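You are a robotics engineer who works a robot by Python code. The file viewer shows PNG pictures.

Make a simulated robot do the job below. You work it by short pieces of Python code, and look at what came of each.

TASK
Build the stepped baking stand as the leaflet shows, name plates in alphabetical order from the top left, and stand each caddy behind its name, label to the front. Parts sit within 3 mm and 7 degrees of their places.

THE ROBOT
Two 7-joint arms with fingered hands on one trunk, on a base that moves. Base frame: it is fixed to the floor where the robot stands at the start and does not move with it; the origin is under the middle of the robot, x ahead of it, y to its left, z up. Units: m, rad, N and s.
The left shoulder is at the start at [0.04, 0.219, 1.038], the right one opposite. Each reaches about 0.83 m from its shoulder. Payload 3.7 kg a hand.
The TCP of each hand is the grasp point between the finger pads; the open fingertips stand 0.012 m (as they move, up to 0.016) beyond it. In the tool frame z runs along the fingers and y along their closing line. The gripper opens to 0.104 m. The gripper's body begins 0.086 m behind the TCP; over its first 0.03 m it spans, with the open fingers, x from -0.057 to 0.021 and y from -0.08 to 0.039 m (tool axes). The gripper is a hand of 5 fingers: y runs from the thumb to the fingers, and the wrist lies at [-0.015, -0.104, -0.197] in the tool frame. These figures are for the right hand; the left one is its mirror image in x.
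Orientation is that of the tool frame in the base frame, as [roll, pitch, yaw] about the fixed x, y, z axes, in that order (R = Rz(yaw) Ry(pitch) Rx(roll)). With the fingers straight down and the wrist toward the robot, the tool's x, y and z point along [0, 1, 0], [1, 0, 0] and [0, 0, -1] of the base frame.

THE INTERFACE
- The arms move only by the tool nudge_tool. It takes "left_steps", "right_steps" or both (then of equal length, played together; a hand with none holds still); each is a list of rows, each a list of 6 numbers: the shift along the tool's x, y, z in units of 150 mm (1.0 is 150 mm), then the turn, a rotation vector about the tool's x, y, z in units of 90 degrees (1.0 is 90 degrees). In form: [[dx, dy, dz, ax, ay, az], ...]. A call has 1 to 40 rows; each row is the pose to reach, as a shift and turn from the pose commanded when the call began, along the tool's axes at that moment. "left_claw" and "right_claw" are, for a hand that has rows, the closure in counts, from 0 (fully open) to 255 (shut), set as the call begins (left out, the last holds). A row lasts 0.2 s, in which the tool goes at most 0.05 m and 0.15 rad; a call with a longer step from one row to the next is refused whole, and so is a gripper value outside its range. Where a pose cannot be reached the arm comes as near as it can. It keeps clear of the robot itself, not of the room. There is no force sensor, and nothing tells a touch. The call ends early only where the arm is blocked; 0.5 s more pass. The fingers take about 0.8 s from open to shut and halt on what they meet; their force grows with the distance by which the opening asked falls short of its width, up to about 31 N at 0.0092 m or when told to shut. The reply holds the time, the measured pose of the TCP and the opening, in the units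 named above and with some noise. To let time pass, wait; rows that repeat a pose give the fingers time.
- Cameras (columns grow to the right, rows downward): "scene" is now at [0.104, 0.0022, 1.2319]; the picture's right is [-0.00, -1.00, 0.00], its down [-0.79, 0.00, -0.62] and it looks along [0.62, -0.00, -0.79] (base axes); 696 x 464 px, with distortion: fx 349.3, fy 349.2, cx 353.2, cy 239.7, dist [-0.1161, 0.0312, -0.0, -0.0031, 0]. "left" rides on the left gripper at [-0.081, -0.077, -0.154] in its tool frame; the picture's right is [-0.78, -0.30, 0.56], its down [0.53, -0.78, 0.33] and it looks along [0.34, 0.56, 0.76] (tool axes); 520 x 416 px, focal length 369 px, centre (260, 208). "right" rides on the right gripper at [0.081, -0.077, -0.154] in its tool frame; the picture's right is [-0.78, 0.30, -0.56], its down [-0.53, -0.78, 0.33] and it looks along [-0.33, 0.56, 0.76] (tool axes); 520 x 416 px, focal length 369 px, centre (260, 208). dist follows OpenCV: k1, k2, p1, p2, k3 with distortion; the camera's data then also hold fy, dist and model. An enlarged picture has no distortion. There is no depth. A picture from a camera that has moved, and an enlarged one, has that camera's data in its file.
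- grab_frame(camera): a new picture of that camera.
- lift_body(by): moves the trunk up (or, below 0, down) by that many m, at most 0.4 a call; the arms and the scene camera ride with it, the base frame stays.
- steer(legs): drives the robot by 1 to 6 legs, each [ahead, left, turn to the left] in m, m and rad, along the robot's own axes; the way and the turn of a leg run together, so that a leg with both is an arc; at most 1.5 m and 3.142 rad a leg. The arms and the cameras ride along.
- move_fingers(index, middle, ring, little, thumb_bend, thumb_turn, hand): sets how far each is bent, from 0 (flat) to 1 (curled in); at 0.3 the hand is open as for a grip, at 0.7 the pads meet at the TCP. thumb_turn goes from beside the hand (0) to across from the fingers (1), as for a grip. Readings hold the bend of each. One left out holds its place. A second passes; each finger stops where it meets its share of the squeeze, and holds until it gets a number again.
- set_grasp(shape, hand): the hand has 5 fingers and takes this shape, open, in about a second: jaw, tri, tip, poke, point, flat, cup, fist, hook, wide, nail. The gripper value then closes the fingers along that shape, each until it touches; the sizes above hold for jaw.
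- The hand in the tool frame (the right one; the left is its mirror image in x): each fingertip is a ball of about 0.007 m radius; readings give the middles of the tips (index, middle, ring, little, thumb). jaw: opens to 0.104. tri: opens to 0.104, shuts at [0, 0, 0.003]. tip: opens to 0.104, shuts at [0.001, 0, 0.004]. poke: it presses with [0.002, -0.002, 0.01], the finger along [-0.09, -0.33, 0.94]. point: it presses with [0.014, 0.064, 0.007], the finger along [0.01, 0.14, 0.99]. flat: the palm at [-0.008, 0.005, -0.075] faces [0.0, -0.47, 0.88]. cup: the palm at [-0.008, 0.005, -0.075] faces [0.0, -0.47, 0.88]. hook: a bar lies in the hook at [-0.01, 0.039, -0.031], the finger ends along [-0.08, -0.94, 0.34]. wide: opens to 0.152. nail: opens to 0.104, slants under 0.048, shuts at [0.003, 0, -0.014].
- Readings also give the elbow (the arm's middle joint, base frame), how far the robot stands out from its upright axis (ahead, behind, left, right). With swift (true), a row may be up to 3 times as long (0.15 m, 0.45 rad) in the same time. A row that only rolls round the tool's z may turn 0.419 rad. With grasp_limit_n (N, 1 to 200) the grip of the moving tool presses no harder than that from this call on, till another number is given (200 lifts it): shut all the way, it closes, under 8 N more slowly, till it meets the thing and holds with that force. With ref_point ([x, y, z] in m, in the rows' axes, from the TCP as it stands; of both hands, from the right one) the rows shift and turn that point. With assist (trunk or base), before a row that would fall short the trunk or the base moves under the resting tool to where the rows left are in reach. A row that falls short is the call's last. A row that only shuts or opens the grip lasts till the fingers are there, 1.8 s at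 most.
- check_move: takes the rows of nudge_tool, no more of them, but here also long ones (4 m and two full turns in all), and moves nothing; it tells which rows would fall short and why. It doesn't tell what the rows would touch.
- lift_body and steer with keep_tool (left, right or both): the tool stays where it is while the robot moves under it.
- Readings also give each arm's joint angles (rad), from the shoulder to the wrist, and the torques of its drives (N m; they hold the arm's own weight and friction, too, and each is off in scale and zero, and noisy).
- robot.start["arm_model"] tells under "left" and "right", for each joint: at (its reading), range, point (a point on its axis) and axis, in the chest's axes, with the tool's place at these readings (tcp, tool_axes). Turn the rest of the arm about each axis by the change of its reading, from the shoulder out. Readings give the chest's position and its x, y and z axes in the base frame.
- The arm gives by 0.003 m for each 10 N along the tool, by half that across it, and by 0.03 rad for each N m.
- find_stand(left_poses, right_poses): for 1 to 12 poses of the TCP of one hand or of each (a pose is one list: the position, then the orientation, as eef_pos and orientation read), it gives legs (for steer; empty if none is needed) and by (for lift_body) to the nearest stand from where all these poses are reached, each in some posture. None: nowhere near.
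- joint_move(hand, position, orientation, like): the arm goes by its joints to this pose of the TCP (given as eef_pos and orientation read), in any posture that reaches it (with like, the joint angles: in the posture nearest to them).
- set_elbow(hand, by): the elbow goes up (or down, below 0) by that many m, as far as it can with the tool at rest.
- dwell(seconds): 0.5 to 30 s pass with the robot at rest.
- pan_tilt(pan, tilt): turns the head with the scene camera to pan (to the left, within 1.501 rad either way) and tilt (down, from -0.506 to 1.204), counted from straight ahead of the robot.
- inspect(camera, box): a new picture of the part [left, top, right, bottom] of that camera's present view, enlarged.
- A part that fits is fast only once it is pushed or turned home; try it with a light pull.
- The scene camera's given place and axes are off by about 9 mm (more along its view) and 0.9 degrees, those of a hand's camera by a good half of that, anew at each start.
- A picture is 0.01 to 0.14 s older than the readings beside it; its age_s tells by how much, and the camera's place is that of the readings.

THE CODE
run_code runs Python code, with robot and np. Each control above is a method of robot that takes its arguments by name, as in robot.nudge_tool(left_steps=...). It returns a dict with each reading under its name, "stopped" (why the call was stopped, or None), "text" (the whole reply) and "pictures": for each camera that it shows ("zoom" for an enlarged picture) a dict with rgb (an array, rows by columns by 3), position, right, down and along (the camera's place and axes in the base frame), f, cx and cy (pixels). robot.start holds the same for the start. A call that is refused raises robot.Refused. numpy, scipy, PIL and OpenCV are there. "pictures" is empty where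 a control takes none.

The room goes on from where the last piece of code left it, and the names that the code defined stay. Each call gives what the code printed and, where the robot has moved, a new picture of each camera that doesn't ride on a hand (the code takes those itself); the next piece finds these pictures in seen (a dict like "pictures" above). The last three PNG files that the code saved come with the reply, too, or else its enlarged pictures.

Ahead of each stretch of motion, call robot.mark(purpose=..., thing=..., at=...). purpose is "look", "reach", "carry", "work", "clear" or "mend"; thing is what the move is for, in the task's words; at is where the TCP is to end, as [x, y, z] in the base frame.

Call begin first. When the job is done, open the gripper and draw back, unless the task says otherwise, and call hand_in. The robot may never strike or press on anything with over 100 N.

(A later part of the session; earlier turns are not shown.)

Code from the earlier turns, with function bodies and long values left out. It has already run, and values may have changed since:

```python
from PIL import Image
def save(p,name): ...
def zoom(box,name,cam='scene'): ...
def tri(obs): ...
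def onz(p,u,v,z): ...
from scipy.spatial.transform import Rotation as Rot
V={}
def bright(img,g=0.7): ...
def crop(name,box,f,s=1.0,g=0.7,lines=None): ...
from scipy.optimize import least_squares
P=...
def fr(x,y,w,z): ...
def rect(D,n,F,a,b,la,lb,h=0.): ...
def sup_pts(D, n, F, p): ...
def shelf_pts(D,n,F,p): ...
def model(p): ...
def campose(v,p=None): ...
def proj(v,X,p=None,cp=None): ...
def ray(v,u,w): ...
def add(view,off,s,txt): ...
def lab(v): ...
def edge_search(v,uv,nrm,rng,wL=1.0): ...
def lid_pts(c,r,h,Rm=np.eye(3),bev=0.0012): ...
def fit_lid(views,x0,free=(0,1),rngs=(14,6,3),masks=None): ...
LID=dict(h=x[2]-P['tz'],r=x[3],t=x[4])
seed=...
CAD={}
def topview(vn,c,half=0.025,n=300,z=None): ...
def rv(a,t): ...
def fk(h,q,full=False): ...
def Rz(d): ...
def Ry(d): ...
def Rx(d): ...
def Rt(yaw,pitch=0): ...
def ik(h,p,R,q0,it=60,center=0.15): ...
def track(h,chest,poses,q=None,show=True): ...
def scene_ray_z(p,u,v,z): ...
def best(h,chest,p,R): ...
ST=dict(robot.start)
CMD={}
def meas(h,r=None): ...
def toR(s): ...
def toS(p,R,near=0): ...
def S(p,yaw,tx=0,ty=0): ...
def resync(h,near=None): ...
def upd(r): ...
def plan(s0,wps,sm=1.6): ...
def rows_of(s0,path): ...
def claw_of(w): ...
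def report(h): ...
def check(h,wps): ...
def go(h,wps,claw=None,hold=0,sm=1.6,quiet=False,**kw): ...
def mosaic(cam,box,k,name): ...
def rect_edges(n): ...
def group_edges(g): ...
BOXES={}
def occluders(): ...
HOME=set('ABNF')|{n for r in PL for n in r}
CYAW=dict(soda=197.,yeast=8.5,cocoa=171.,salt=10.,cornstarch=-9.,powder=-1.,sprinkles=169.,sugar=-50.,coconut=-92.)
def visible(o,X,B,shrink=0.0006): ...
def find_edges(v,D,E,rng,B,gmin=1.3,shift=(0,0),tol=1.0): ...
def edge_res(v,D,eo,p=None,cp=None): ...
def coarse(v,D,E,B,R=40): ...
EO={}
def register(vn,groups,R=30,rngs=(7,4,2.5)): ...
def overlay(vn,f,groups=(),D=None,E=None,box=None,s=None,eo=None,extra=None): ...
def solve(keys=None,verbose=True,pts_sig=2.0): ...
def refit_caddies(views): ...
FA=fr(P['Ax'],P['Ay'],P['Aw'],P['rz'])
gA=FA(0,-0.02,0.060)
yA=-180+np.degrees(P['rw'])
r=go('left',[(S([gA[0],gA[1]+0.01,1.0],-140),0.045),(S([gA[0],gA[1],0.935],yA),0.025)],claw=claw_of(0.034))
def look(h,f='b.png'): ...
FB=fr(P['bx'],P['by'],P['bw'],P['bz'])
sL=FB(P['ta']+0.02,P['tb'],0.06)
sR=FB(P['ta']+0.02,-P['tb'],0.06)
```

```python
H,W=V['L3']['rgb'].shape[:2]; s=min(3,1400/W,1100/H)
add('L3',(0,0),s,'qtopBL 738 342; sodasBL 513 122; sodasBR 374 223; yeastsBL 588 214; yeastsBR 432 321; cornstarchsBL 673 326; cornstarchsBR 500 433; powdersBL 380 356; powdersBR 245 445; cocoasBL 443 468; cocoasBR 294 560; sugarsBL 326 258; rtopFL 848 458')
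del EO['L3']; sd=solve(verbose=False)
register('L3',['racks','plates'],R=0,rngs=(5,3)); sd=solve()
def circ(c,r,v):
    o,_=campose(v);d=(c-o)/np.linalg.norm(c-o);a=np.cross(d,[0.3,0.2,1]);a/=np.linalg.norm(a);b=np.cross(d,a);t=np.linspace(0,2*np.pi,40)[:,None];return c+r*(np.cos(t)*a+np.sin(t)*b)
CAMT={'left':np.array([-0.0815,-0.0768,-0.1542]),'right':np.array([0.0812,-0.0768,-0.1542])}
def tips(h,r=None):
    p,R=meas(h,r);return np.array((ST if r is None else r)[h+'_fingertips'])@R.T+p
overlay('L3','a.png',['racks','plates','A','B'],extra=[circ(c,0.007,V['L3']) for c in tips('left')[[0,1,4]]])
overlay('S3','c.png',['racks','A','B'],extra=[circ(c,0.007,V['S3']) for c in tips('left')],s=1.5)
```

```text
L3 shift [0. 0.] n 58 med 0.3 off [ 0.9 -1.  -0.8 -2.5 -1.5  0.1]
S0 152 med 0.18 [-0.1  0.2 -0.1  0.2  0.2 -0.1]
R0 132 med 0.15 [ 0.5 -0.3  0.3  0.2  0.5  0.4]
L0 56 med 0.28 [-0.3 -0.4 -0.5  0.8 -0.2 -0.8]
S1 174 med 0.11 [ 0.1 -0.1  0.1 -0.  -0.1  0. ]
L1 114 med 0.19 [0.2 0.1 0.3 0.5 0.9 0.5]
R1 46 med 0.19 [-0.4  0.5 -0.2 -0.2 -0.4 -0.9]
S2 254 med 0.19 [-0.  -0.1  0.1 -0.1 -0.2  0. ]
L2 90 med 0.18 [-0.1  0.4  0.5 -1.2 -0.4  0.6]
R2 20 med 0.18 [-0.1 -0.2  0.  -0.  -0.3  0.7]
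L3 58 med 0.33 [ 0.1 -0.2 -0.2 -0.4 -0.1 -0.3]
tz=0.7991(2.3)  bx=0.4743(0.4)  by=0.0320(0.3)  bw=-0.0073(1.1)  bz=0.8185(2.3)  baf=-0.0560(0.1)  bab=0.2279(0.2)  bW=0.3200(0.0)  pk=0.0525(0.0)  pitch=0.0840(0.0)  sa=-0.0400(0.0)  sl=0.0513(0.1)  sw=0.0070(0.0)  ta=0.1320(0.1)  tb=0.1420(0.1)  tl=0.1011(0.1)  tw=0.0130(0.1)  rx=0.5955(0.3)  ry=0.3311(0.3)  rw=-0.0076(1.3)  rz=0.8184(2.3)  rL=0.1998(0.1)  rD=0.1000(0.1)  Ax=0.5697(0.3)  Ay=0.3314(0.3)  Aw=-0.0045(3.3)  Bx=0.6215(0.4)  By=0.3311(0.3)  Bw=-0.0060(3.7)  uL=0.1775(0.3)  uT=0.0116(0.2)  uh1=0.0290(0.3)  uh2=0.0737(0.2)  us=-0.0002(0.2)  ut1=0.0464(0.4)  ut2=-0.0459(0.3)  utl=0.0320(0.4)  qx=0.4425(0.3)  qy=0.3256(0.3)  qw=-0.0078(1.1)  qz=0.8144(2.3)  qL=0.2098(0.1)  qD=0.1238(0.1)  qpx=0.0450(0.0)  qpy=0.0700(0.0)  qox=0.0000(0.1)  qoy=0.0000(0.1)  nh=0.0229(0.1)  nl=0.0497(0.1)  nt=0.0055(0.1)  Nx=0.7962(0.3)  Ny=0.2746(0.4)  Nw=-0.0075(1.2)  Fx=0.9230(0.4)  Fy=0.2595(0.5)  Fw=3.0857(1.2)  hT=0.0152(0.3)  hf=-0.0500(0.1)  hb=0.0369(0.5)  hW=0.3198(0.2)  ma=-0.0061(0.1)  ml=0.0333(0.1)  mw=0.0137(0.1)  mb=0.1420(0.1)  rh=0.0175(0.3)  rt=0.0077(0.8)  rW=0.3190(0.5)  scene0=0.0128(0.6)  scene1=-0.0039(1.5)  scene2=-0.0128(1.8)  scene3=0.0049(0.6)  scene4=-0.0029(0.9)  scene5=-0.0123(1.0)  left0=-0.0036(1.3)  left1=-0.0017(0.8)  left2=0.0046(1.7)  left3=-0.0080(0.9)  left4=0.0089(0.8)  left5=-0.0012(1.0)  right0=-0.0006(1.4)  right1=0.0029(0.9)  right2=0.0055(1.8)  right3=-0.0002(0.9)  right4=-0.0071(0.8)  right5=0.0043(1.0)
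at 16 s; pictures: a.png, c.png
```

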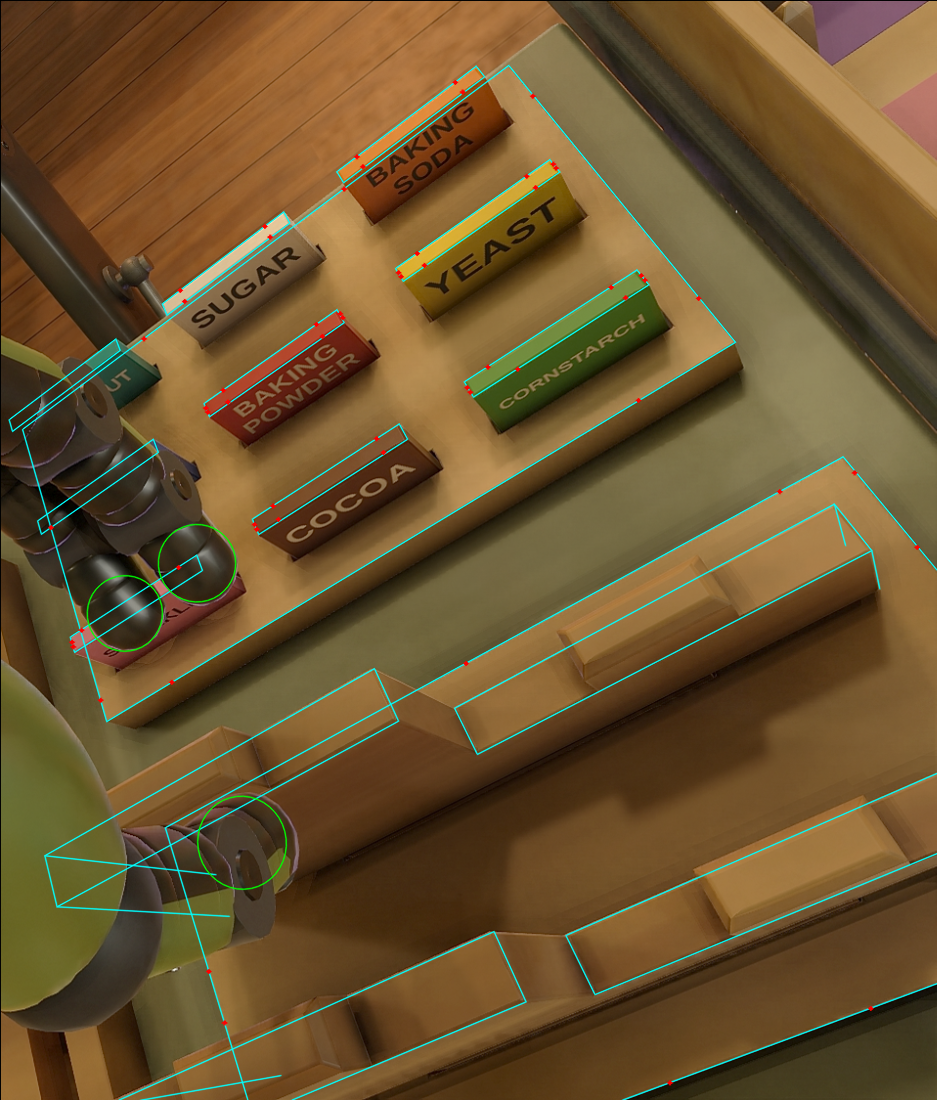

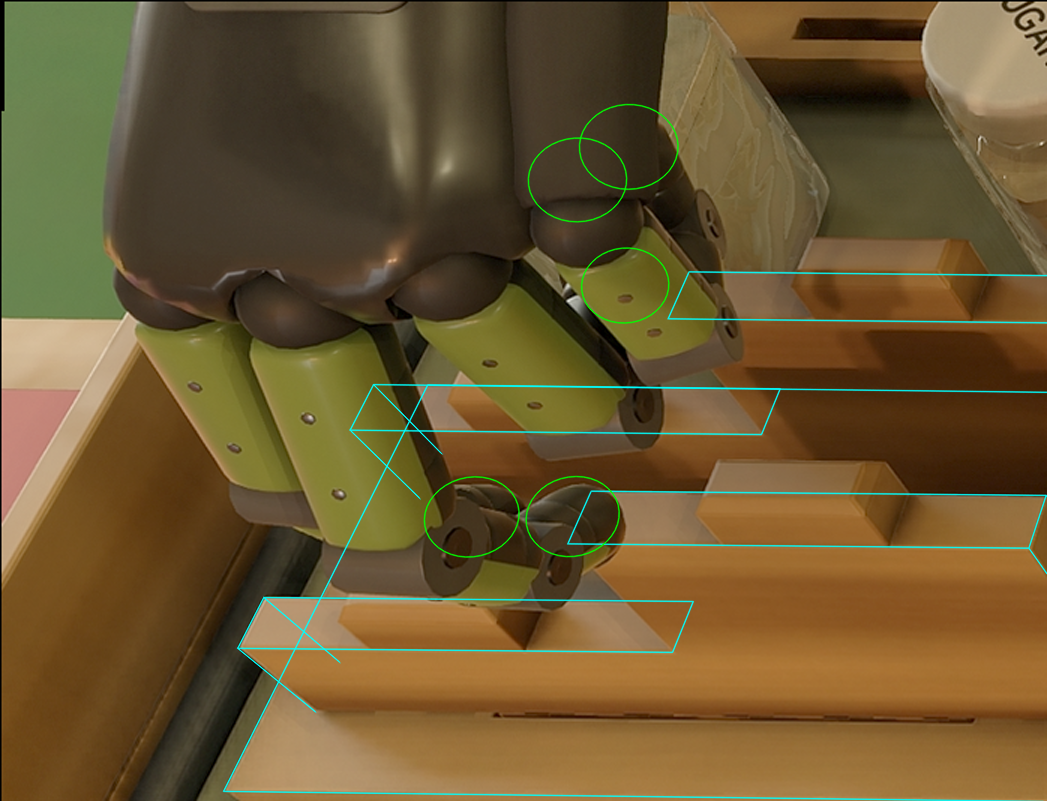

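```python
def ortho(R): U,_,Wt=np.linalg.svd(R);return U@Wt
RCT={}
for h,sg in (('left',1),('right',-1)):
    al=np.array([sg*0.3347,0.555,0.7615]);ri=np.array([-0.7757,-sg*0.2966,sg*0.557]);RCT[h]=ortho(np.array([ri,np.cross(al,ri),al]).T)
def tool_from(v,h):
    R=ortho(np.array([v['right'],v['down'],v['along']],float).T)@RCT[h].T;return np.array(v['position'])-R@CAMT[h],R
def tool(h):
    return tool_from(robot.grab_frame(camera=h)['pictures'][h],h)
def true_state(h):
    s=toS(*tool(h),near=CMD[h][3]);print(h,'true',s.round(4),'true-cmd',np.r_[(s-CMD[h])[:3]*1000,(s-CMD[h])[3:]].round(2));return s
true_state('left')
FA=fr(P['Ax'],P['Ay'],P['rw'],P['rz']); gA=FA(0,-0.02,0.063); yA=-180+np.degrees(P['rw'])
robot.mark(purpose='reach',thing='first side support',at=gA.round(4).tolist())
go('left',[(S(gA,yA),0.02)])
true_state('left')
r=go('left',[],claw=255,hold=1,grasp_limit_n=20); print(r['left_fingertips'],r['left_bend'])
true_state('left'); look('left')
```

```text
left true [   0.5699    0.3122    0.9364 -180.2542   -0.0683    0.3243] true-cmd [-0.6  -1.43  1.44  0.27 -0.07  0.32]
left t 17.4 meas [   0.5678    0.3103    0.8825 -180.1263    0.0007    0.3204] err mm/deg [-1.7 -1.1  1.1  0.3  0.   0.3] w 0.0337 q [-1.16  2.42  0.67  1.64  2.28 -1.5  -2.6 ] chest [0.1995, 0.0148, 1.1606]
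left true [   0.5671    0.3078    0.8833 -180.1436   -0.1109    0.3566] true-cmd [-2.39 -3.6   1.89  0.29 -0.11  0.36]
left t 18.9 meas [   0.5677    0.3105    0.8826 -180.1263    0.0007    0.3204] err mm/deg [-1.8 -0.9  1.2  0.3  0.   0.3] w 0.0083 q [-1.16  2.42  0.67  1.65  2.28 -1.5  -2.6 ] chest [0.1995, 0.015, 1.1606]
[[-0.009, 0.0087, 0.0038], [0.0091, 0.0094, 0.0032], [0.0253, -0.0079, -0.0566], [0.0352, -0.0082, -0.0629], [0.0, -0.0129, 0.0032]] [0.68, 0.69, 0.96, 0.97, 0.66, 1.0]
left true [   0.5671    0.308     0.8835 -180.1401   -0.154     0.322 ] true-cmd [-2.39 -3.42  2.01  0.3  -0.15  0.32]
left cam in tool [-0.0794 -0.0763 -0.1548] [0.3366 0.5551 0.7606] [-0.7741 -0.2968  0.5591]
at 19 s; pictures: scene, b.png
```

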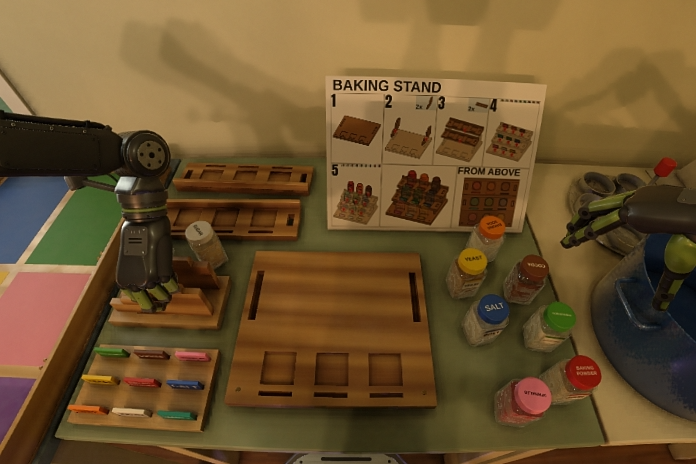

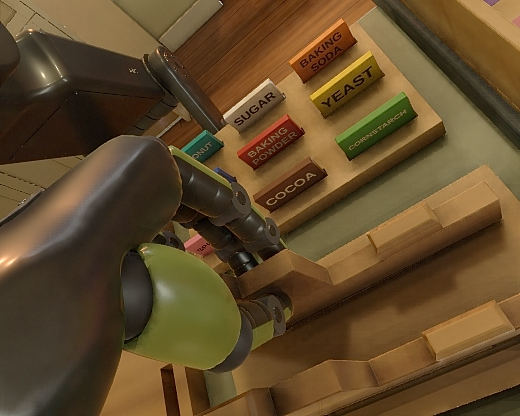

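```python
mosaic('left',[200,0,520,416],3,'L4'); register('L4',['racks','plates'],R=20,rngs=(8,5,3))
def tool_vis(vn,h):
    """tool pose as the registered picture tells it"""
    v=V[vn];o,R=campose(v);e=np.array([P[f'{h}{i}'] for i in range(6)])
    Rn=R@Rot.from_rotvec(e[3:]).as_matrix().T;on=o-Rn@e[:3];Rtool=Rn@RCT[h].T;return on-Rtool@CAMT[h],Rtool
print(toS(*tool_vis('L4','left'),near=-180),CMD['left'])
overlay('L4','a.png',['racks','plates','A','B'],extra=[circ(c,0.007,V['L4']) for c in tips('left')[[0,1,4]]])
print(ST['left_joint torques'])
```

```text
L4 shift [-12   6] n 54 med 0.41 off [ 1.6 -0.7 -1.1  0.9  2.5 -0.2]
[   0.5677    0.3104    0.8834 -180.2075   -0.0177    0.2901] [   0.5695    0.3114    0.8814 -180.4375    0.        0.    ]
[13.06, 2.37, 4.42, -2.51, 0.35, -0.74, 0.04]
at 19 s; pictures: a.png
```

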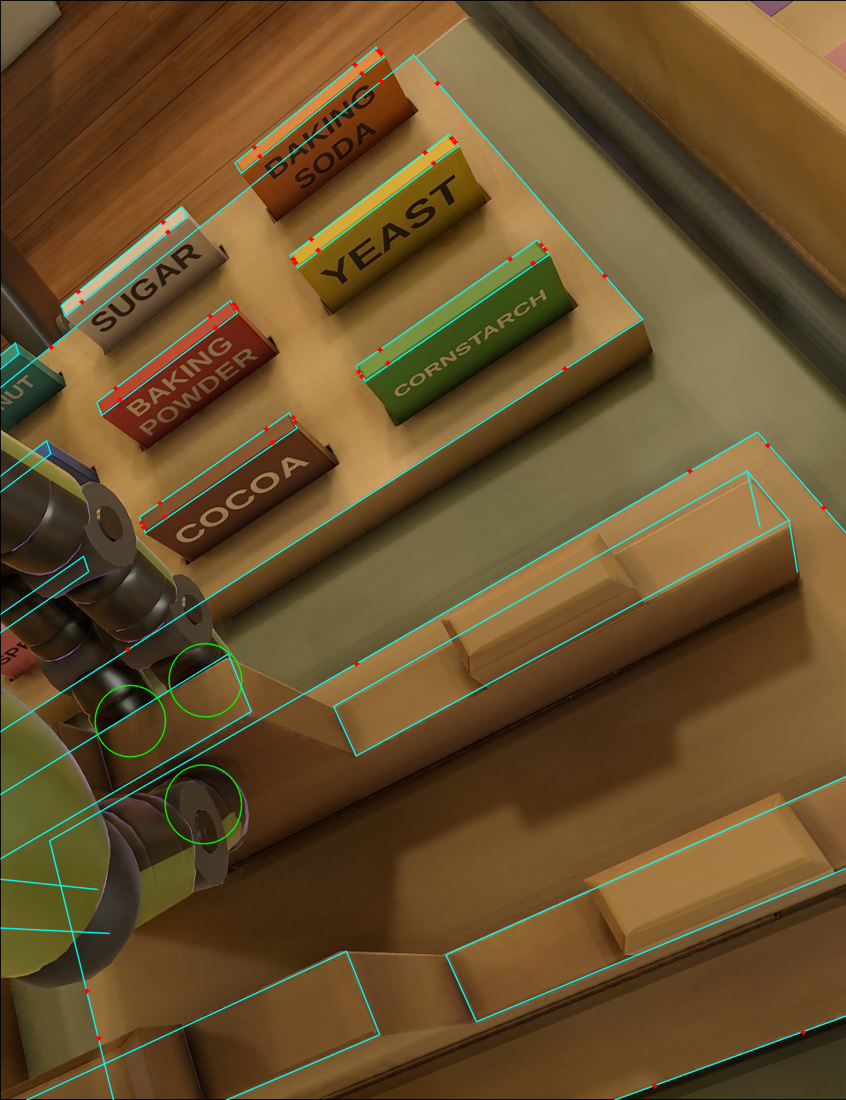

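```python
def hand_spheres(h,ft=None):
    ft=np.array(ST[h+'_fingertips'] if ft is None else ft);sg=1 if h=='left' else -1;out=[]
    def seg(a,b,ra,rb,n=5):
        for s in np.linspace(0,1,n): out.append(np.r_[np.array(a)*(1-s)+np.array(b)*s,ra*(1-s)+rb*s])
    M=np.array([[-0.012*sg,0.022,-0.085],[0.008*sg,0.026,-0.087],[0.028*sg,0.022,-0.09],[0.045*sg,0.012,-0.095]])
    for i in range(4):
        t=ft[i]
        if t[2]<-0.035: pip=M[i]+[0,0,0.043-0.008*(i==3)];dip=(pip+t)/2+[0,-0.003,0.007]
        else: pip=np.array([(t[0]+M[i,0])/2,0.55*t[1]+0.025,t[2]-0.045]);dip=np.array([t[0],0.8*t[1]+0.013,t[2]-0.02])
        seg(M[i],pip,.011,.0095);seg(pip,dip,.0095,.0085,3);seg(dip,t,.0085,.0075,4)
    t=ft[4];ip=np.array([0,0.85*t[1]-0.011,t[2]-0.026]);mp=np.array([0,0.4*t[1]-0.031,-0.06])
    seg(t,ip,.008,.0105,4);seg(ip,mp,.0105,.014);seg(mp,[0,-0.045,-0.105],.014,.024)
    for x in (-0.003,0.018,0.039): seg([x*sg,0.02,-0.104],[x*sg,-0.062,-0.11],.018,.018)
    seg([0.015*sg,-0.04,-0.125],[0.015*sg,-0.104,-0.197],.038,.045);out.append(np.r_[CAMT[h],0.03])
    return np.array(out)
def scene_boxes():
    B=occluders()
    for k in CAD: del B['c'+k]
    for k,c in CAD.items(): B['c'+k]=(np.array(c)-[0,0,.057],np.radians(CYAW[k]),[.025,.025,.036])
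    B['table']=(np.array([0.7,0.03,P['tz']-0.05]),0.,[.34,.45,.05])
    B['base']=(fr(P['bx'],P['by'],P['bw'],P['bz'])(0.086,0,-0.01),P['bw'],[.142,.16,.01])
    B['rack']=(np.array([P['rx'],P['ry'],P['rz']-0.01]),P['rw'],[.05,.1,.01]);B['prack']=(np.array([P['qx'],P['qy'],P['qz']-0.008]),P['qw'],[.062,.105,.008])
    for n in 'NF':
        if n in HOME: B[n]=(fr(P[n+'x'],P[n+'y'],P[n+'w'],P['tz'])(-0.0065,0,0.0075),P[n+'w'],[.0435,.16,.0075])
    B.update(FIXED);return B
def leaf_box():
    a,_=tri([(V['leaf'],40,35),(V['S2'],*S2leaf[0])]);return a
FIXED={'tray':(np.array([0.62,0.80,0.82]),0.,[.34,.33,.065]),'wall':(np.array([1.09,0,1.0]),0.,[.05,1,1]),'pot':(np.array([0.56,-0.62,0.89]),0.,[.17,.20,.10])}
def clearance(X,rad,B,skip=()):
    out={}
    for k,(c,w,hs) in B.items():
        if k in skip: continue
        R=Rz(np.degrees(w)) if np.ndim(w)==0 else w;q=np.abs((X-c)@R)-hs
        out[k]=(np.linalg.norm(np.maximum(q,0),axis=1)+np.minimum(q.max(1),0)-rad).min()
    for k,c in CAD.items():
        if 'c'+k in skip: continue
        q=np.stack([np.linalg.norm(X[:,:2]-c[:2],axis=1)-0.0235,np.abs(X[:,2]-c[2]+0.011)-0.011],1)
        out['c'+k]=min(out['c'+k],(np.linalg.norm(np.maximum(q,0),axis=1)+np.minimum(q.max(1),0)-rad).min())
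    return out
def sweep(h,wps,part=None,skip=(),ft=None,s0=None,thr=0.015,sm=1.6):
    s0=CMD[h] if s0 is None else s0;path=np.vstack([s0,plan(s0,wps,sm)]);path=np.vstack([path[:1]]+[np.linspace(a,b,4)[1:] for a,b in zip(path[:-1],path[1:])])
    B=scene_boxes();hs=hand_spheres(h,ft)
    for nm,Xl,rad in [('hand',hs[:,:3],hs[:,3])]+([('part',part,0)] if part is not None else []):
        m={}
        for i,s in enumerate(path):
            for k,d in clearance(Xl@toR(s).T+s[:3],rad,B,skip).items():
                if d<m.get(k,(9,))[0]: m[k]=(d,i/3)
        print(nm,len(path)//3,'rows:',{k:(round(d*1000,1),round(i,1)) for k,(d,i) in m.items() if d<thr})
def box_cloud(c,hs,step=0.008):
    g=[np.linspace(-a,a,max(2,int(2*a/step)+1)) for a in hs];X=np.stack(np.meshgrid(*g,indexing='ij'),-1).reshape(-1,3)
    return X[(np.abs(np.abs(X)-hs)<1e-9).sum(1)>=2]+c
SUPB=[([0,-.0445,.037],[.006,.0445,.037]),([0,.0445,.0145],[.006,.0445,.0145]),([0,-.046,.081],[.006,.016,.007]),([0,.046,.036],[.006,.016,.007]),([0,0,-.009],[.006,.05,.009])]
SUPC=np.vstack([box_cloud(np.array(c),np.array(hs)) for c,hs in SUPB])
def T_(p,R): T=np.eye(4);T[:3,:3]=R;T[:3,3]=p;return T
def app(T,X): return np.asarray(X)@T[:3,:3].T+T[:3,3]
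def TS(s): return T_(s[:3],toR(s))
inv=np.linalg.inv
def Tbase(a,b,h,yaw=0): return T_(fr(P['bx'],P['by'],P['bw'],P['bz'])(a,b,h),Rz(np.degrees(P['bw'])+yaw))
def tool_for(Tp,G,near): T=Tp@inv(G);return toS(T[:3,3],T[:3,:3],near)
TA=T_([P['Ax'],P['Ay'],P['rz']],Rz(np.degrees(P['rw'])))
G=inv(TS(CMD['left']))@TA
goal=Tbase(P['ta'],P['tb'],0,90); sg=tool_for(goal,G,-90); print(sg)
up=lambda s,d: s+np.array([0,0,d,0,0,0])
c=CMD['left']
wps=[(up(c,0.025),0.012),(up(c,0.055),0.025),(S([0.575,0.225,0.94],-150),0.04),(up(sg,0.05),0.03),(up(sg,0.03),0.015)]
HOME.discard('A'); sweep('left',wps,app(G,SUPC),skip=('rack','table'))
print(check('left',wps))
```

```text
[  0.6273   0.1729   0.8815 -90.4164   0.       0.    ]
hand 18 rows: {'B3': (np.float64(12.9), 0.0)}
part 18 rows: {'base': (np.float64(12.0), 18.0)}
every row is in reach
left fingertips at the last pose, as now bent (base frame): [[0.618, 0.163, 0.909], [0.636, 0.163, 0.91], [0.652, 0.179, 0.97], [0.663, 0.18, 0.976], [0.627, 0.185, 0.91]]
at 19 s; pictures: scene
```

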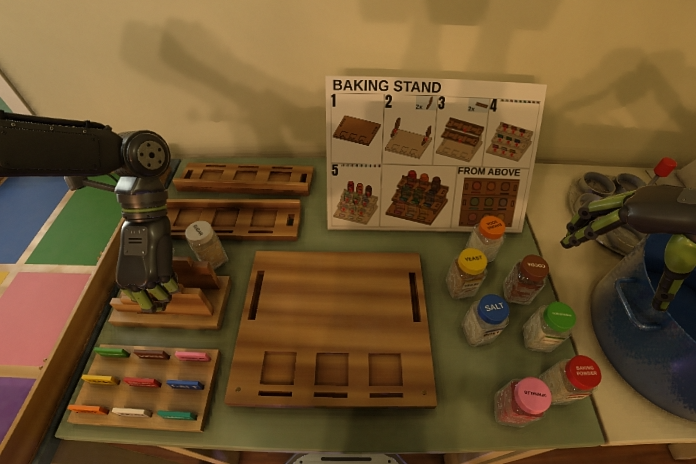

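```python
robot.mark(purpose='carry',thing='first side support',at=sg[:3].round(4).tolist())
r=go('left',wps); print(r['left_fingertips'],r['left_joint torques'])
true_state('left'); look('left')
```

```text
left t 23.0 meas [  0.6262   0.1712   0.9142 -90.5156   0.0334  -0.0576] err mm/deg [-1.1 -1.7  2.7 -0.1  0.  -0.1] w 0.0061 q [-1.05  2.38  0.67  1.82  2.62 -0.65 -1.31] chest [0.1995, 0.0147, 1.1606]
[[-0.009, 0.0087, 0.0038], [0.0091, 0.0094, 0.0032], [0.0255, -0.0049, -0.0652], [0.0367, -0.006, -0.0697], [0.0005, -0.0126, 0.0025]] [12.6, 1.68, 5.58, -1.92, 0.41, 0.09, 0.05]
left true [  0.6277   0.171    0.9147 -90.4611  -0.0624  -0.0141] true-cmd [ 0.41 -1.93  3.19 -0.04 -0.06 -0.01]
left cam in tool [-0.0799 -0.0768 -0.1546] [0.3347 0.556  0.7609] [-0.7764 -0.2949  0.557 ]
at 23 s; pictures: scene, b.png
```

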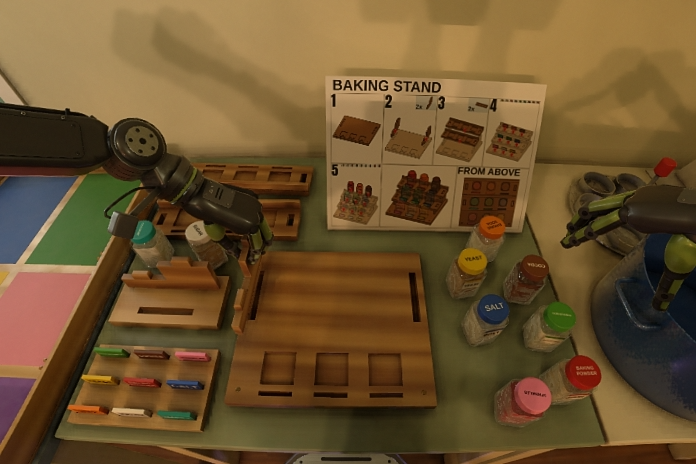

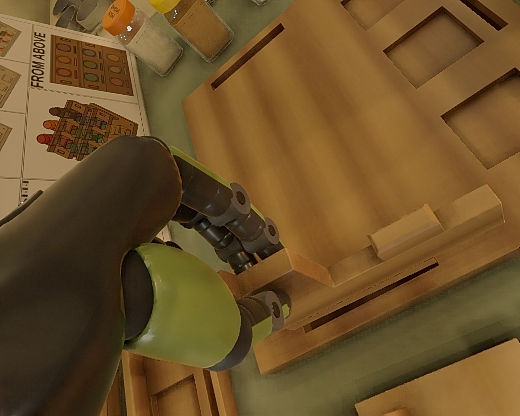

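```python
def sup_local():
    D={};F=fr(0,0,0,0);p=dict(P,uT=0.0118,uL=0.1778,us=0.);sup_pts(D,'u',F,p);rect(D,'uten0',F,0,0,0.0118,0.0998,0);rect(D,'uten1',F,0,0,0.0118,0.0998,-0.012);return D
SUPL=sup_local()
SUPE=rect_edges('uhi')+rect_edges('ulo')+[('uhi'+c,'ubot'+c) for c in ('FR','BR')]+[('ulo'+c,'ubot'+c) for c in ('FL','BL')]+[('uhiFL','uloFR'),('uhiBL','uloBR'),('ubotFL','uten0FL'),('ubotBL','uten0BL'),('ubotFR','uten0FR'),('ubotBR','uten0BR'),('ubotFL','ubotBL')]
def part_boxes(T,BX,n='part'): return {f'{n}{i}':(app(T,c),T[:3,:3],hs) for i,(c,hs) in enumerate(BX)}
def hand_vis(h,o,X,hs):
    d=X-o;L=np.linalg.norm(d,axis=1);d=d/L[:,None];c=hs[:,:3]-o;t=np.clip(d@c.T,0,L[:,None]);dist2=(c**2).sum(1)[None]-2*t*(d@c.T)+t**2
    return ~((dist2<hs[:,3]**2)&(np.linalg.norm(c,axis=1)>hs[:,3]+0.005)).any(1)
_vis=visible; HANDS=[]
def visible(o,X,B,shrink=0.0006):
    ok=_vis(o,X,B,shrink)
    for hs in HANDS: ok&=hand_vis(None,o,X,hs)
    return ok
def set_hands():
    HANDS.clear()
    for h in ('left','right'):
        hs=hand_spheres(h);p,R=meas(h);hs[:,:3]=hs[:,:3]@R.T+p;HANDS.append(hs)
def fit_part(views,L,E,BX,T0,rngs=(12,6,3),sig=(0.003,0.03),gmin=1.0,extraB=None,verbose=True):
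    x=np.zeros(6);mk=lambda x:T0@T_(x[:3],Rot.from_rotvec(x[3:]).as_matrix());keys=list(L);XL=np.array([L[k] for k in keys])
    mkD=lambda x:dict(zip(keys,app(mk(x),XL)))
    for rng in rngs:
        B=dict(occluders(),**part_boxes(mk(x),BX),**(extraB or {}));eos={vn:find_edges(V[vn],mkD(x),E,rng,B,gmin=gmin) for vn in views};cps={vn:campose(V[vn]) for vn in views}
        def res(x):
            D=mkD(x);return np.concatenate([edge_res(V[vn],D,eo,cp=cps[vn]) for vn,eo in eos.items() if eo]+[x/np.array([sig[0]]*3+[sig[1]]*3)])
        s=least_squares(res,x,x_scale=0.002,loss='cauchy',f_scale=1.0);x=s.x
    sd=np.sqrt(np.diag(np.linalg.inv(s.jac.T@s.jac)))
    if verbose: print('fit n',{k:len(e) for k,e in eos.items()},'med',np.median(np.abs(s.fun)).round(2),'d',np.r_[x[:3]*1000,np.degrees(x[3:])].round(2),'sd',np.r_[sd[:3]*1000,np.degrees(sd[3:])].round(2))
    return mk(x),mkD(x),eos
def diff(T,goal):
    d=np.r_[(T[:3,3]-goal[:3,3])*1000,np.degrees(Rot.from_matrix(T[:3,:3]@goal[:3,:3].T).as_rotvec())];return d.round(2)
def bbox(vn,X,m=40):
    u=proj(V[vn],X);return [*(u.min(0)-m),*(u.max(0)+m)]
set_hands()
mosaic('left',[170,0,520,416],3,'L5'); mosaic('scene',[215,225,445,415],5,'S5')
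Tp=T_(*meas('left'))@G; BOXES.update(part_boxes(Tp,SUPB,'held'))
register('L5',['base'],R=25,rngs=(8,5,3)); register('S5',['base'],R=15)
for k in list(BOXES):
    if k.startswith('held'): del BOXES[k]
print(toS(*tool_vis('L5','left'),near=-90))
Tp=T_(*tool_vis('L5','left'))@inv(T_(*tool_vis('L4','left')))@TA; print('predicted',diff(Tp,goal))
Tf,D,eos=fit_part(['L5','S5'],SUPL,SUPE,SUPB,Tp); print('fit',diff(Tf,goal))
D.update(model(P))
overlay('L5','a.png',D=D,E=SUPE+group_edges('base'),eo=eos['L5']+EO['L5']); overlay('S5','b.png',D=D,E=SUPE+rect_edges('btL'),eo=eos['S5'],box=bbox('S5',app(Tf,SUPC),80))
```

```text
L5 shift [-5  1] n 40 med 0.1 off [ 1.2  0.1 -0.3  0.5  0.6 -0. ]
S5 shift [1 0] n 66 med 0.12 off [-0.   0.  -0.   0.  -0.3  0.3]
[  0.6266   0.1715   0.9142 -90.4861  -0.0658   0.0201]
predicted [-1.7   0.79 30.71  0.22  0.04 -0.3 ]
fit n {'L5': 20, 'S5': 26} med 0.43 d [ 1.18 -0.32  0.08  0.37 -1.06 -1.37] sd [0.18 0.12 0.2  0.23 0.18 0.12]
fit [-1.36  1.97 30.79  1.29  0.4  -1.67]
at 23 s; pictures: a.png, b.png
```

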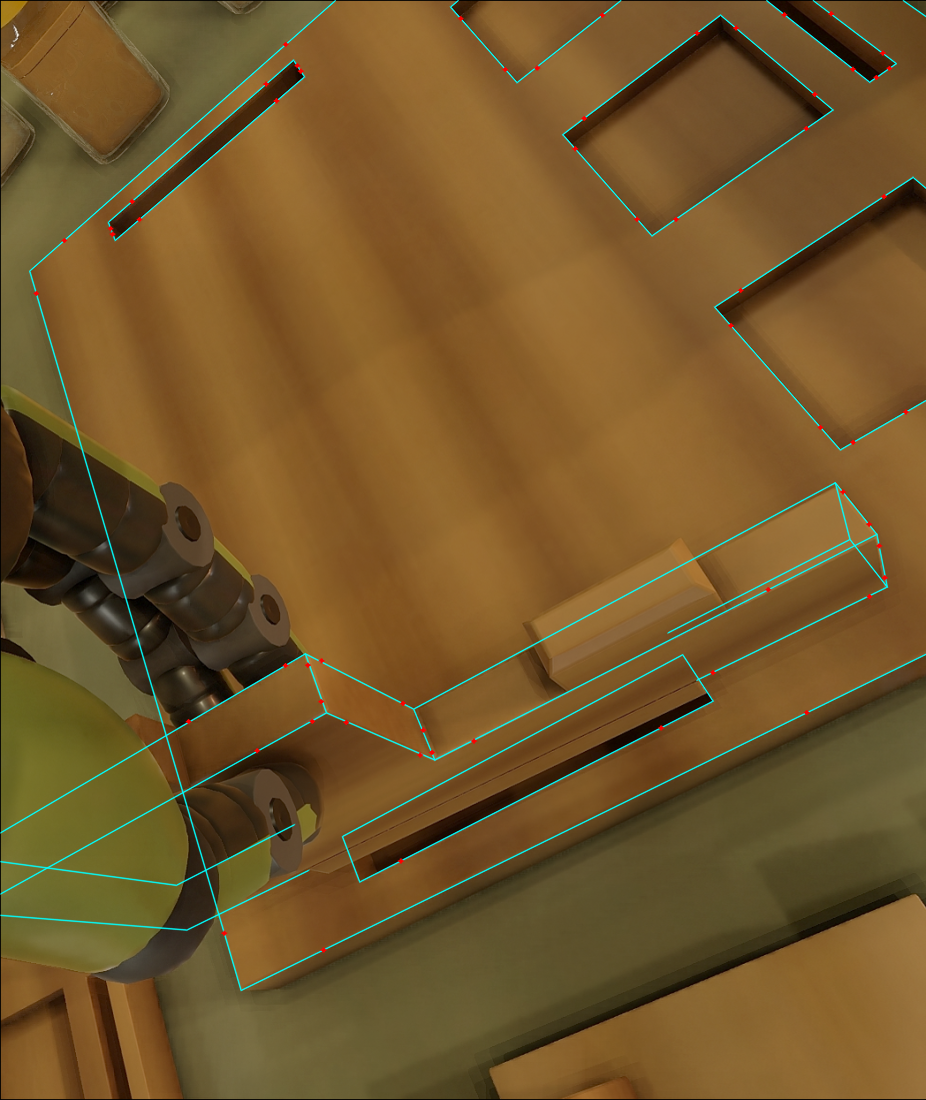

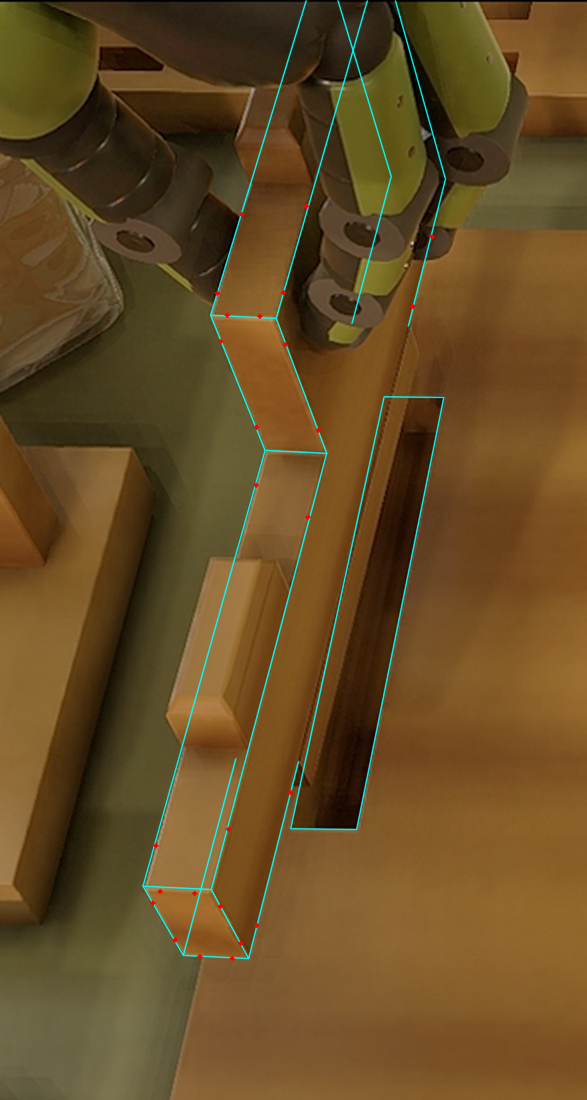

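```python
def aligned(h,Tf,goal):
    T=goal@inv(Tf)@TS(CMD[h]);return toS(T[:3,3],T[:3,:3],CMD[h][3])
Gm=inv(T_(*meas('left')))@Tf
sg=aligned('left',Tf,goal)
r=go('left',[(up(sg,0.018),0.008)])
print('by reading',diff(T_(*meas('left'))@Gm,goal))
set_hands(); mosaic('left',[230,130,520,400],3,'L6'); mosaic('scene',[215,225,300,400],5,'S6')
for i in range(6): P[f'S6_{i}']=P[f'S5_{i}']
Tp=T_(*meas('left'))@Gm; BOXES.update(part_boxes(Tp,SUPB,'held')); register('S6',['base'],R=0,rngs=(4,2.5)); register('L6',['base'],R=20)
for k in list(BOXES):
    if k.startswith('held'): del BOXES[k]
Tf,D,eos=fit_part(['L6','S6'],SUPL,SUPE,SUPB,Tp,rngs=(8,4,3)); print('fit',diff(Tf,goal))
D.update(model(P)); overlay('S6','b.png',D=D,E=SUPE+rect_edges('btL'),eo=eos['S6'],box=bbox('S6',app(Tf,SUPC),80)); print(r['left_joint torques'])
```

```text
left t 24.1 meas [  0.6287   0.1725   0.9018 -88.7436  -1.1708  -0.4269] err mm/deg [ 0.4 -0.5  2.9  0.   0.1 -0. ] w 0.0061 q [-1.09  2.37  0.68  1.82  2.62 -0.61 -1.32] chest [0.1995, 0.0149, 1.1606]
by reading [ 1.45  1.27 18.21  0.08  0.05  0.1 ]
S6 shift [0. 0.] n 34 med 0.12 off [ 0.1  0.1  0.1  0.  -0.3  0.5]
L6 shift [-4  0] n 8 med 0.04 off [ 0.   0.  -0.8  0.3  0.3  0.6]
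fit n {'L6': 22, 'S6': 24} med 0.59 d [-0.85  0.7  -0.07  0.04 -0.27  0.01] sd [0.28 0.13 0.21 0.22 0.25 0.18]
fit [ 0.74  0.43 18.13  0.35  0.08  0.11]
[12.94, 1.42, 6.08, -2.26, 0.56, 0.18, 0.06]
at 24 s; pictures: scene, b.png
```

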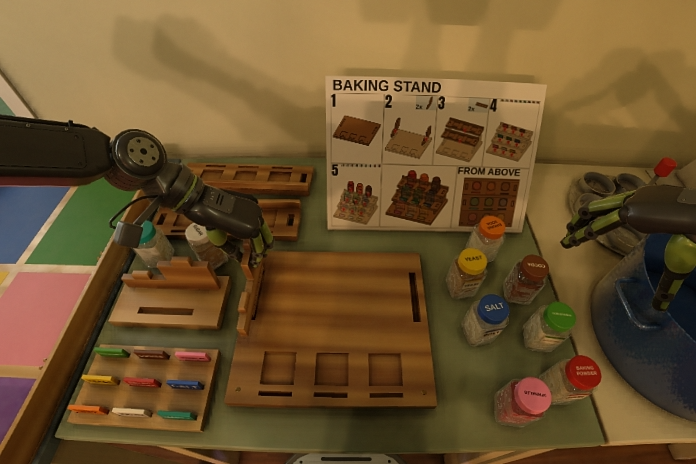

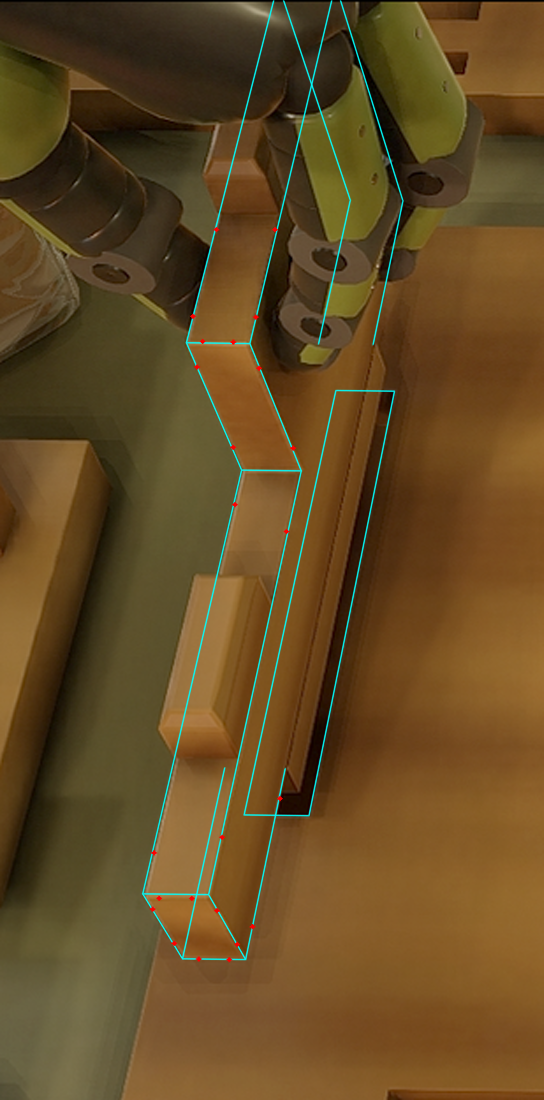

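```python
Gm=inv(T_(*meas('left')))@Tf
sg=aligned('left',Tf,goal)
robot.mark(purpose='work',thing='first side support',at=sg[:3].round(4).tolist())
r=go('left',[(up(sg,-0.004),0.005)])
print('by reading',diff(T_(*meas('left'))@Gm,goal),r['left_joint torques'])
def measure_sup(tag,Tp,goal,sbox,lbox=[230,130,520,400],prev='S5'):
    set_hands(); mosaic('left',lbox,3,'L'+tag); mosaic('scene',sbox,5,'S'+tag)
    BOXES.update(part_boxes(Tp,SUPB,'held')); register('S'+tag,['base'],R=12,rngs=(4,2.5)); register('L'+tag,['base'],R=20)
    for k in list(BOXES):
        if k.startswith('held'): del BOXES[k]
    Tf,D,eos=fit_part(['L'+tag,'S'+tag],SUPL,SUPE,SUPB,Tp,rngs=(10,5,3)); print('fit',diff(Tf,goal))
    D.update(model(P)); overlay('S'+tag,'b.png',D=D,E=SUPE+rect_edges('btL')+rect_edges('btR'),eo=eos['S'+tag],box=bbox('S'+tag,app(Tf,SUPC),80)); return Tf
Tf=measure_sup('7',goal,goal,[215,225,300,400])
```

```text
left t 25.7 meas [  0.6271   0.171    0.8834 -88.6321  -1.7986  -0.5015] err mm/deg [-0.3 -1.9  6.6  0.2 -0.2 -0. ] w 0.0062 q [-1.15  2.36  0.69  1.8   2.6  -0.58 -1.35] chest [0.1989, 0.0145, 1.1607]
by reading [-0.78 -1.82 -0.3  -0.28  0.01  0.22] [9.68, 2.3, 3.97, -1.29, 0.01, -0.14, 0.04]
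S7 shift [1 0] n 32 med 0.14 off [ 0.4  0.1  0.1  0.1 -1.1  0.6]
L7 shift [-6  0] n 8 med 0.12 off [ 0.9 -0.2 -0.4 -0.4  0.3  1. ]
fit n {'L7': 22, 'S7': 24} med 0.39 d [ 0.69  0.72  0.31  0.59 -0.6   0.13] sd [0.14 0.12 0.19 0.17 0.14 0.1 ]
fit [-0.71  0.7   0.31  0.6   0.58  0.13]
at 26 s; pictures: scene, b.png
```

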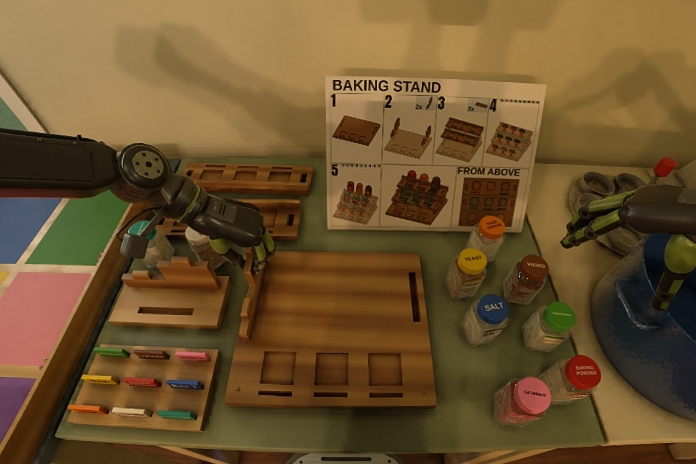

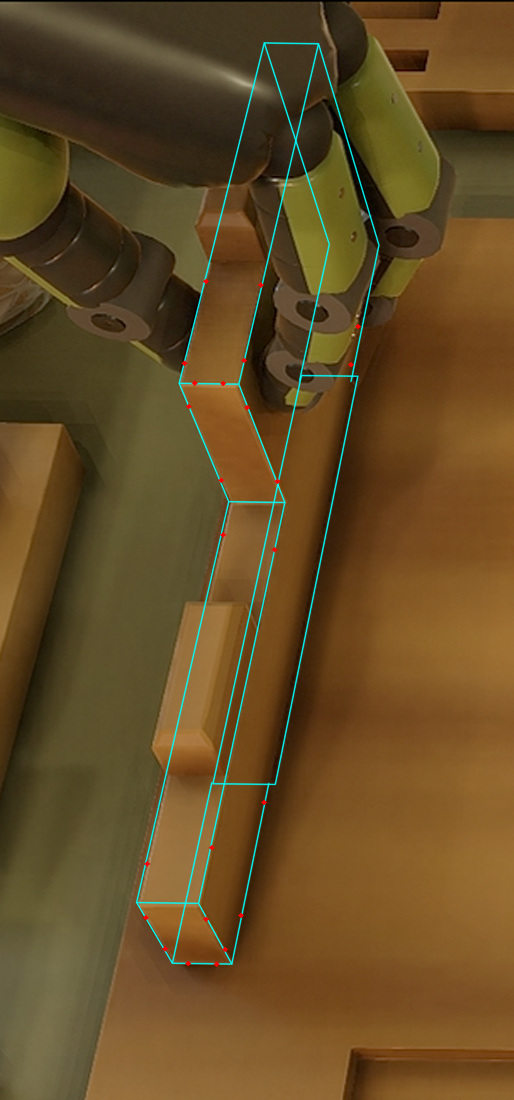

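```python
z0=meas('left')[0][2]
r=go('left',[(up(sg,0.003),0.005)])
print('rise',meas('left')[0][2]-z0,r['left_joint torques'])
Tf=measure_sup('8',goal,goal,[215,225,300,400])
```

```text
left t 26.7 meas [  0.627    0.1713   0.8862 -88.6866  -1.7458  -0.3266] err mm/deg [-0.4 -1.6  2.4  0.2 -0.1  0.2] w 0.007 q [-1.14  2.35  0.69  1.81  2.6  -0.59 -1.34] chest [0.1995, 0.0148, 1.1606]
rise 0.0028000000000000247 [13.44, 1.33, 6.53, -1.99, 0.48, -0.04, 0.03]
S8 shift [1 0] n 34 med 0.12 off [-0.5 -0.   0.1 -0.1  0.7  0.4]
L8 shift [-4 -7] n 8 med 0.09 off [ 0.2  1.  -0.5 -0.2  0.1  1.9]
fit n {'L8': 22, 'S8': 26} med 0.54 d [ 0.4   0.48  2.46 -0.55  0.67 -0.14] sd [0.15 0.13 0.23 0.21 0.14 0.12]
fit [-0.47  0.4   2.46 -0.67 -0.54 -0.14]
at 27 s; pictures: scene, b.png
```

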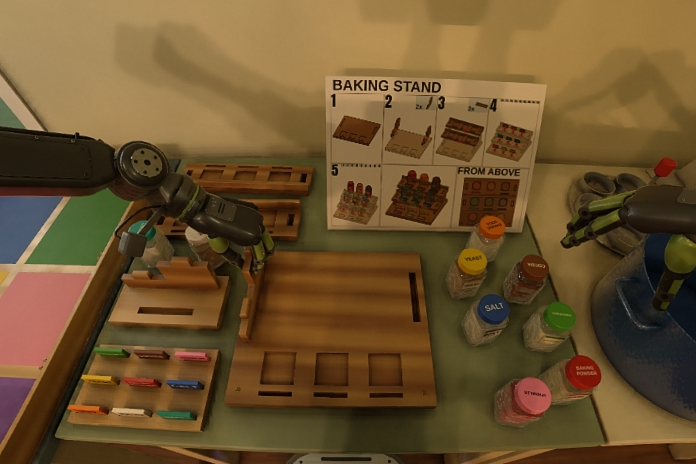

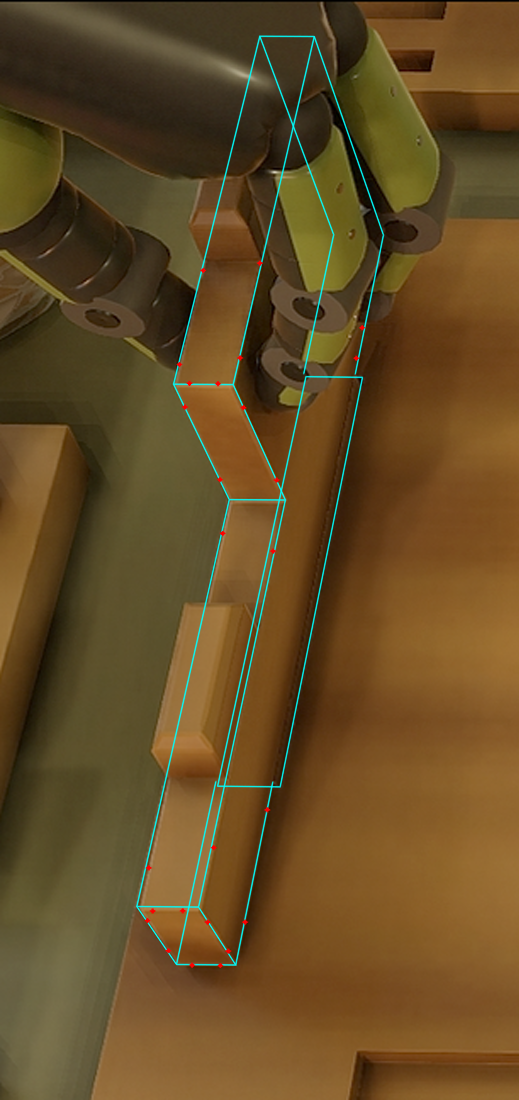

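```python
r=go('left',[(up(sg,-0.009),0.006)],claw=255,grasp_limit_n=31,hold=1)
z0=meas('left')[0][2]; print(r['left_joint torques'],r['left_fingertips'])
Tf=measure_sup('9',goal,goal,[215,225,300,400])
r=go('left',[(up(sg,0.002),0.006)])
print('rise',meas('left')[0][2]-z0,r['left_joint torques'],r['left_fingertips'])
Tf=measure_sup('10',goal,goal,[215,225,300,400])
```

```text
left t 28.0 meas [  0.6277   0.1709   0.8823 -88.5792  -1.907   -0.7352] err mm/deg [ 0.3 -2.  10.5  0.3 -0.3 -0.2] w 0.0063 q [-1.14  2.38  0.66  1.8   2.66 -0.56 -1.4 ] chest [0.1967, 0.0137, 1.1614]
[6.96, 2.42, 0.8, -1.41, -0.47, 0.2, -0.15] [[-0.008, 0.0075, 0.0032], [0.0103, 0.0086, 0.0034], [0.0255, -0.004, -0.0643], [0.0367, -0.006, -0.0697], [0.0005, -0.0125, 0.0015]]
S9 shift [1 0] n 32 med 0.13 off [-0.1  0.2  0.1  0.1 -0.4  0.4]
L9 shift [-3  0] n 8 med 0.08 off [ 0.2 -0.1 -0.6  0.1 -0.3  2.1]
fit n {'L9': 24, 'S9': 22} med 0.37 d [-0.28 -0.03  0.47  0.47 -0.22  0.4 ] sd [0.13 0.11 0.2  0.19 0.12 0.09]
fit [ 0.02 -0.28  0.47  0.23  0.47  0.4 ]
left t 29.1 meas [  0.6274   0.1725   0.8842 -88.6866  -1.7458  -0.3266] err mm/deg [-0.  -0.4  1.4  0.2 -0.1  0.2] w 0.0058 q [-1.15  2.36  0.69  1.8   2.61 -0.59 -1.35] chest [0.2001, 0.0145, 1.1618]
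rise 0.0019000000000000128 [13.71, 0.95, 5.92, -2.16, 0.47, 0.0, 0.01] [[-0.008, 0.0075, 0.0032], [0.0101, 0.01, 0.004], [0.0255, -0.004, -0.0643], [0.0367, -0.006, -0.0697], [0.0005, -0.0125, 0.0015]]
S10 shift [0 1] n 34 med 0.17 off [-1.1 -0.5 -0.  -0.9  1.7  0.1]
L10 shift [-2 -5] n 8 med 0.11 off [ 0.3  0.6 -0.4 -1.1 -0.3  1. ]
fit n {'L10': 22, 'S10': 24} med 0.42 d [-0.01  0.17  2.07  0.5   0.57  0.26] sd [0.13 0.12 0.2  0.19 0.12 0.1 ]
fit [-0.17 -0.    2.07 -0.57  0.5   0.26]
at 29 s; pictures: scene, b.png
```

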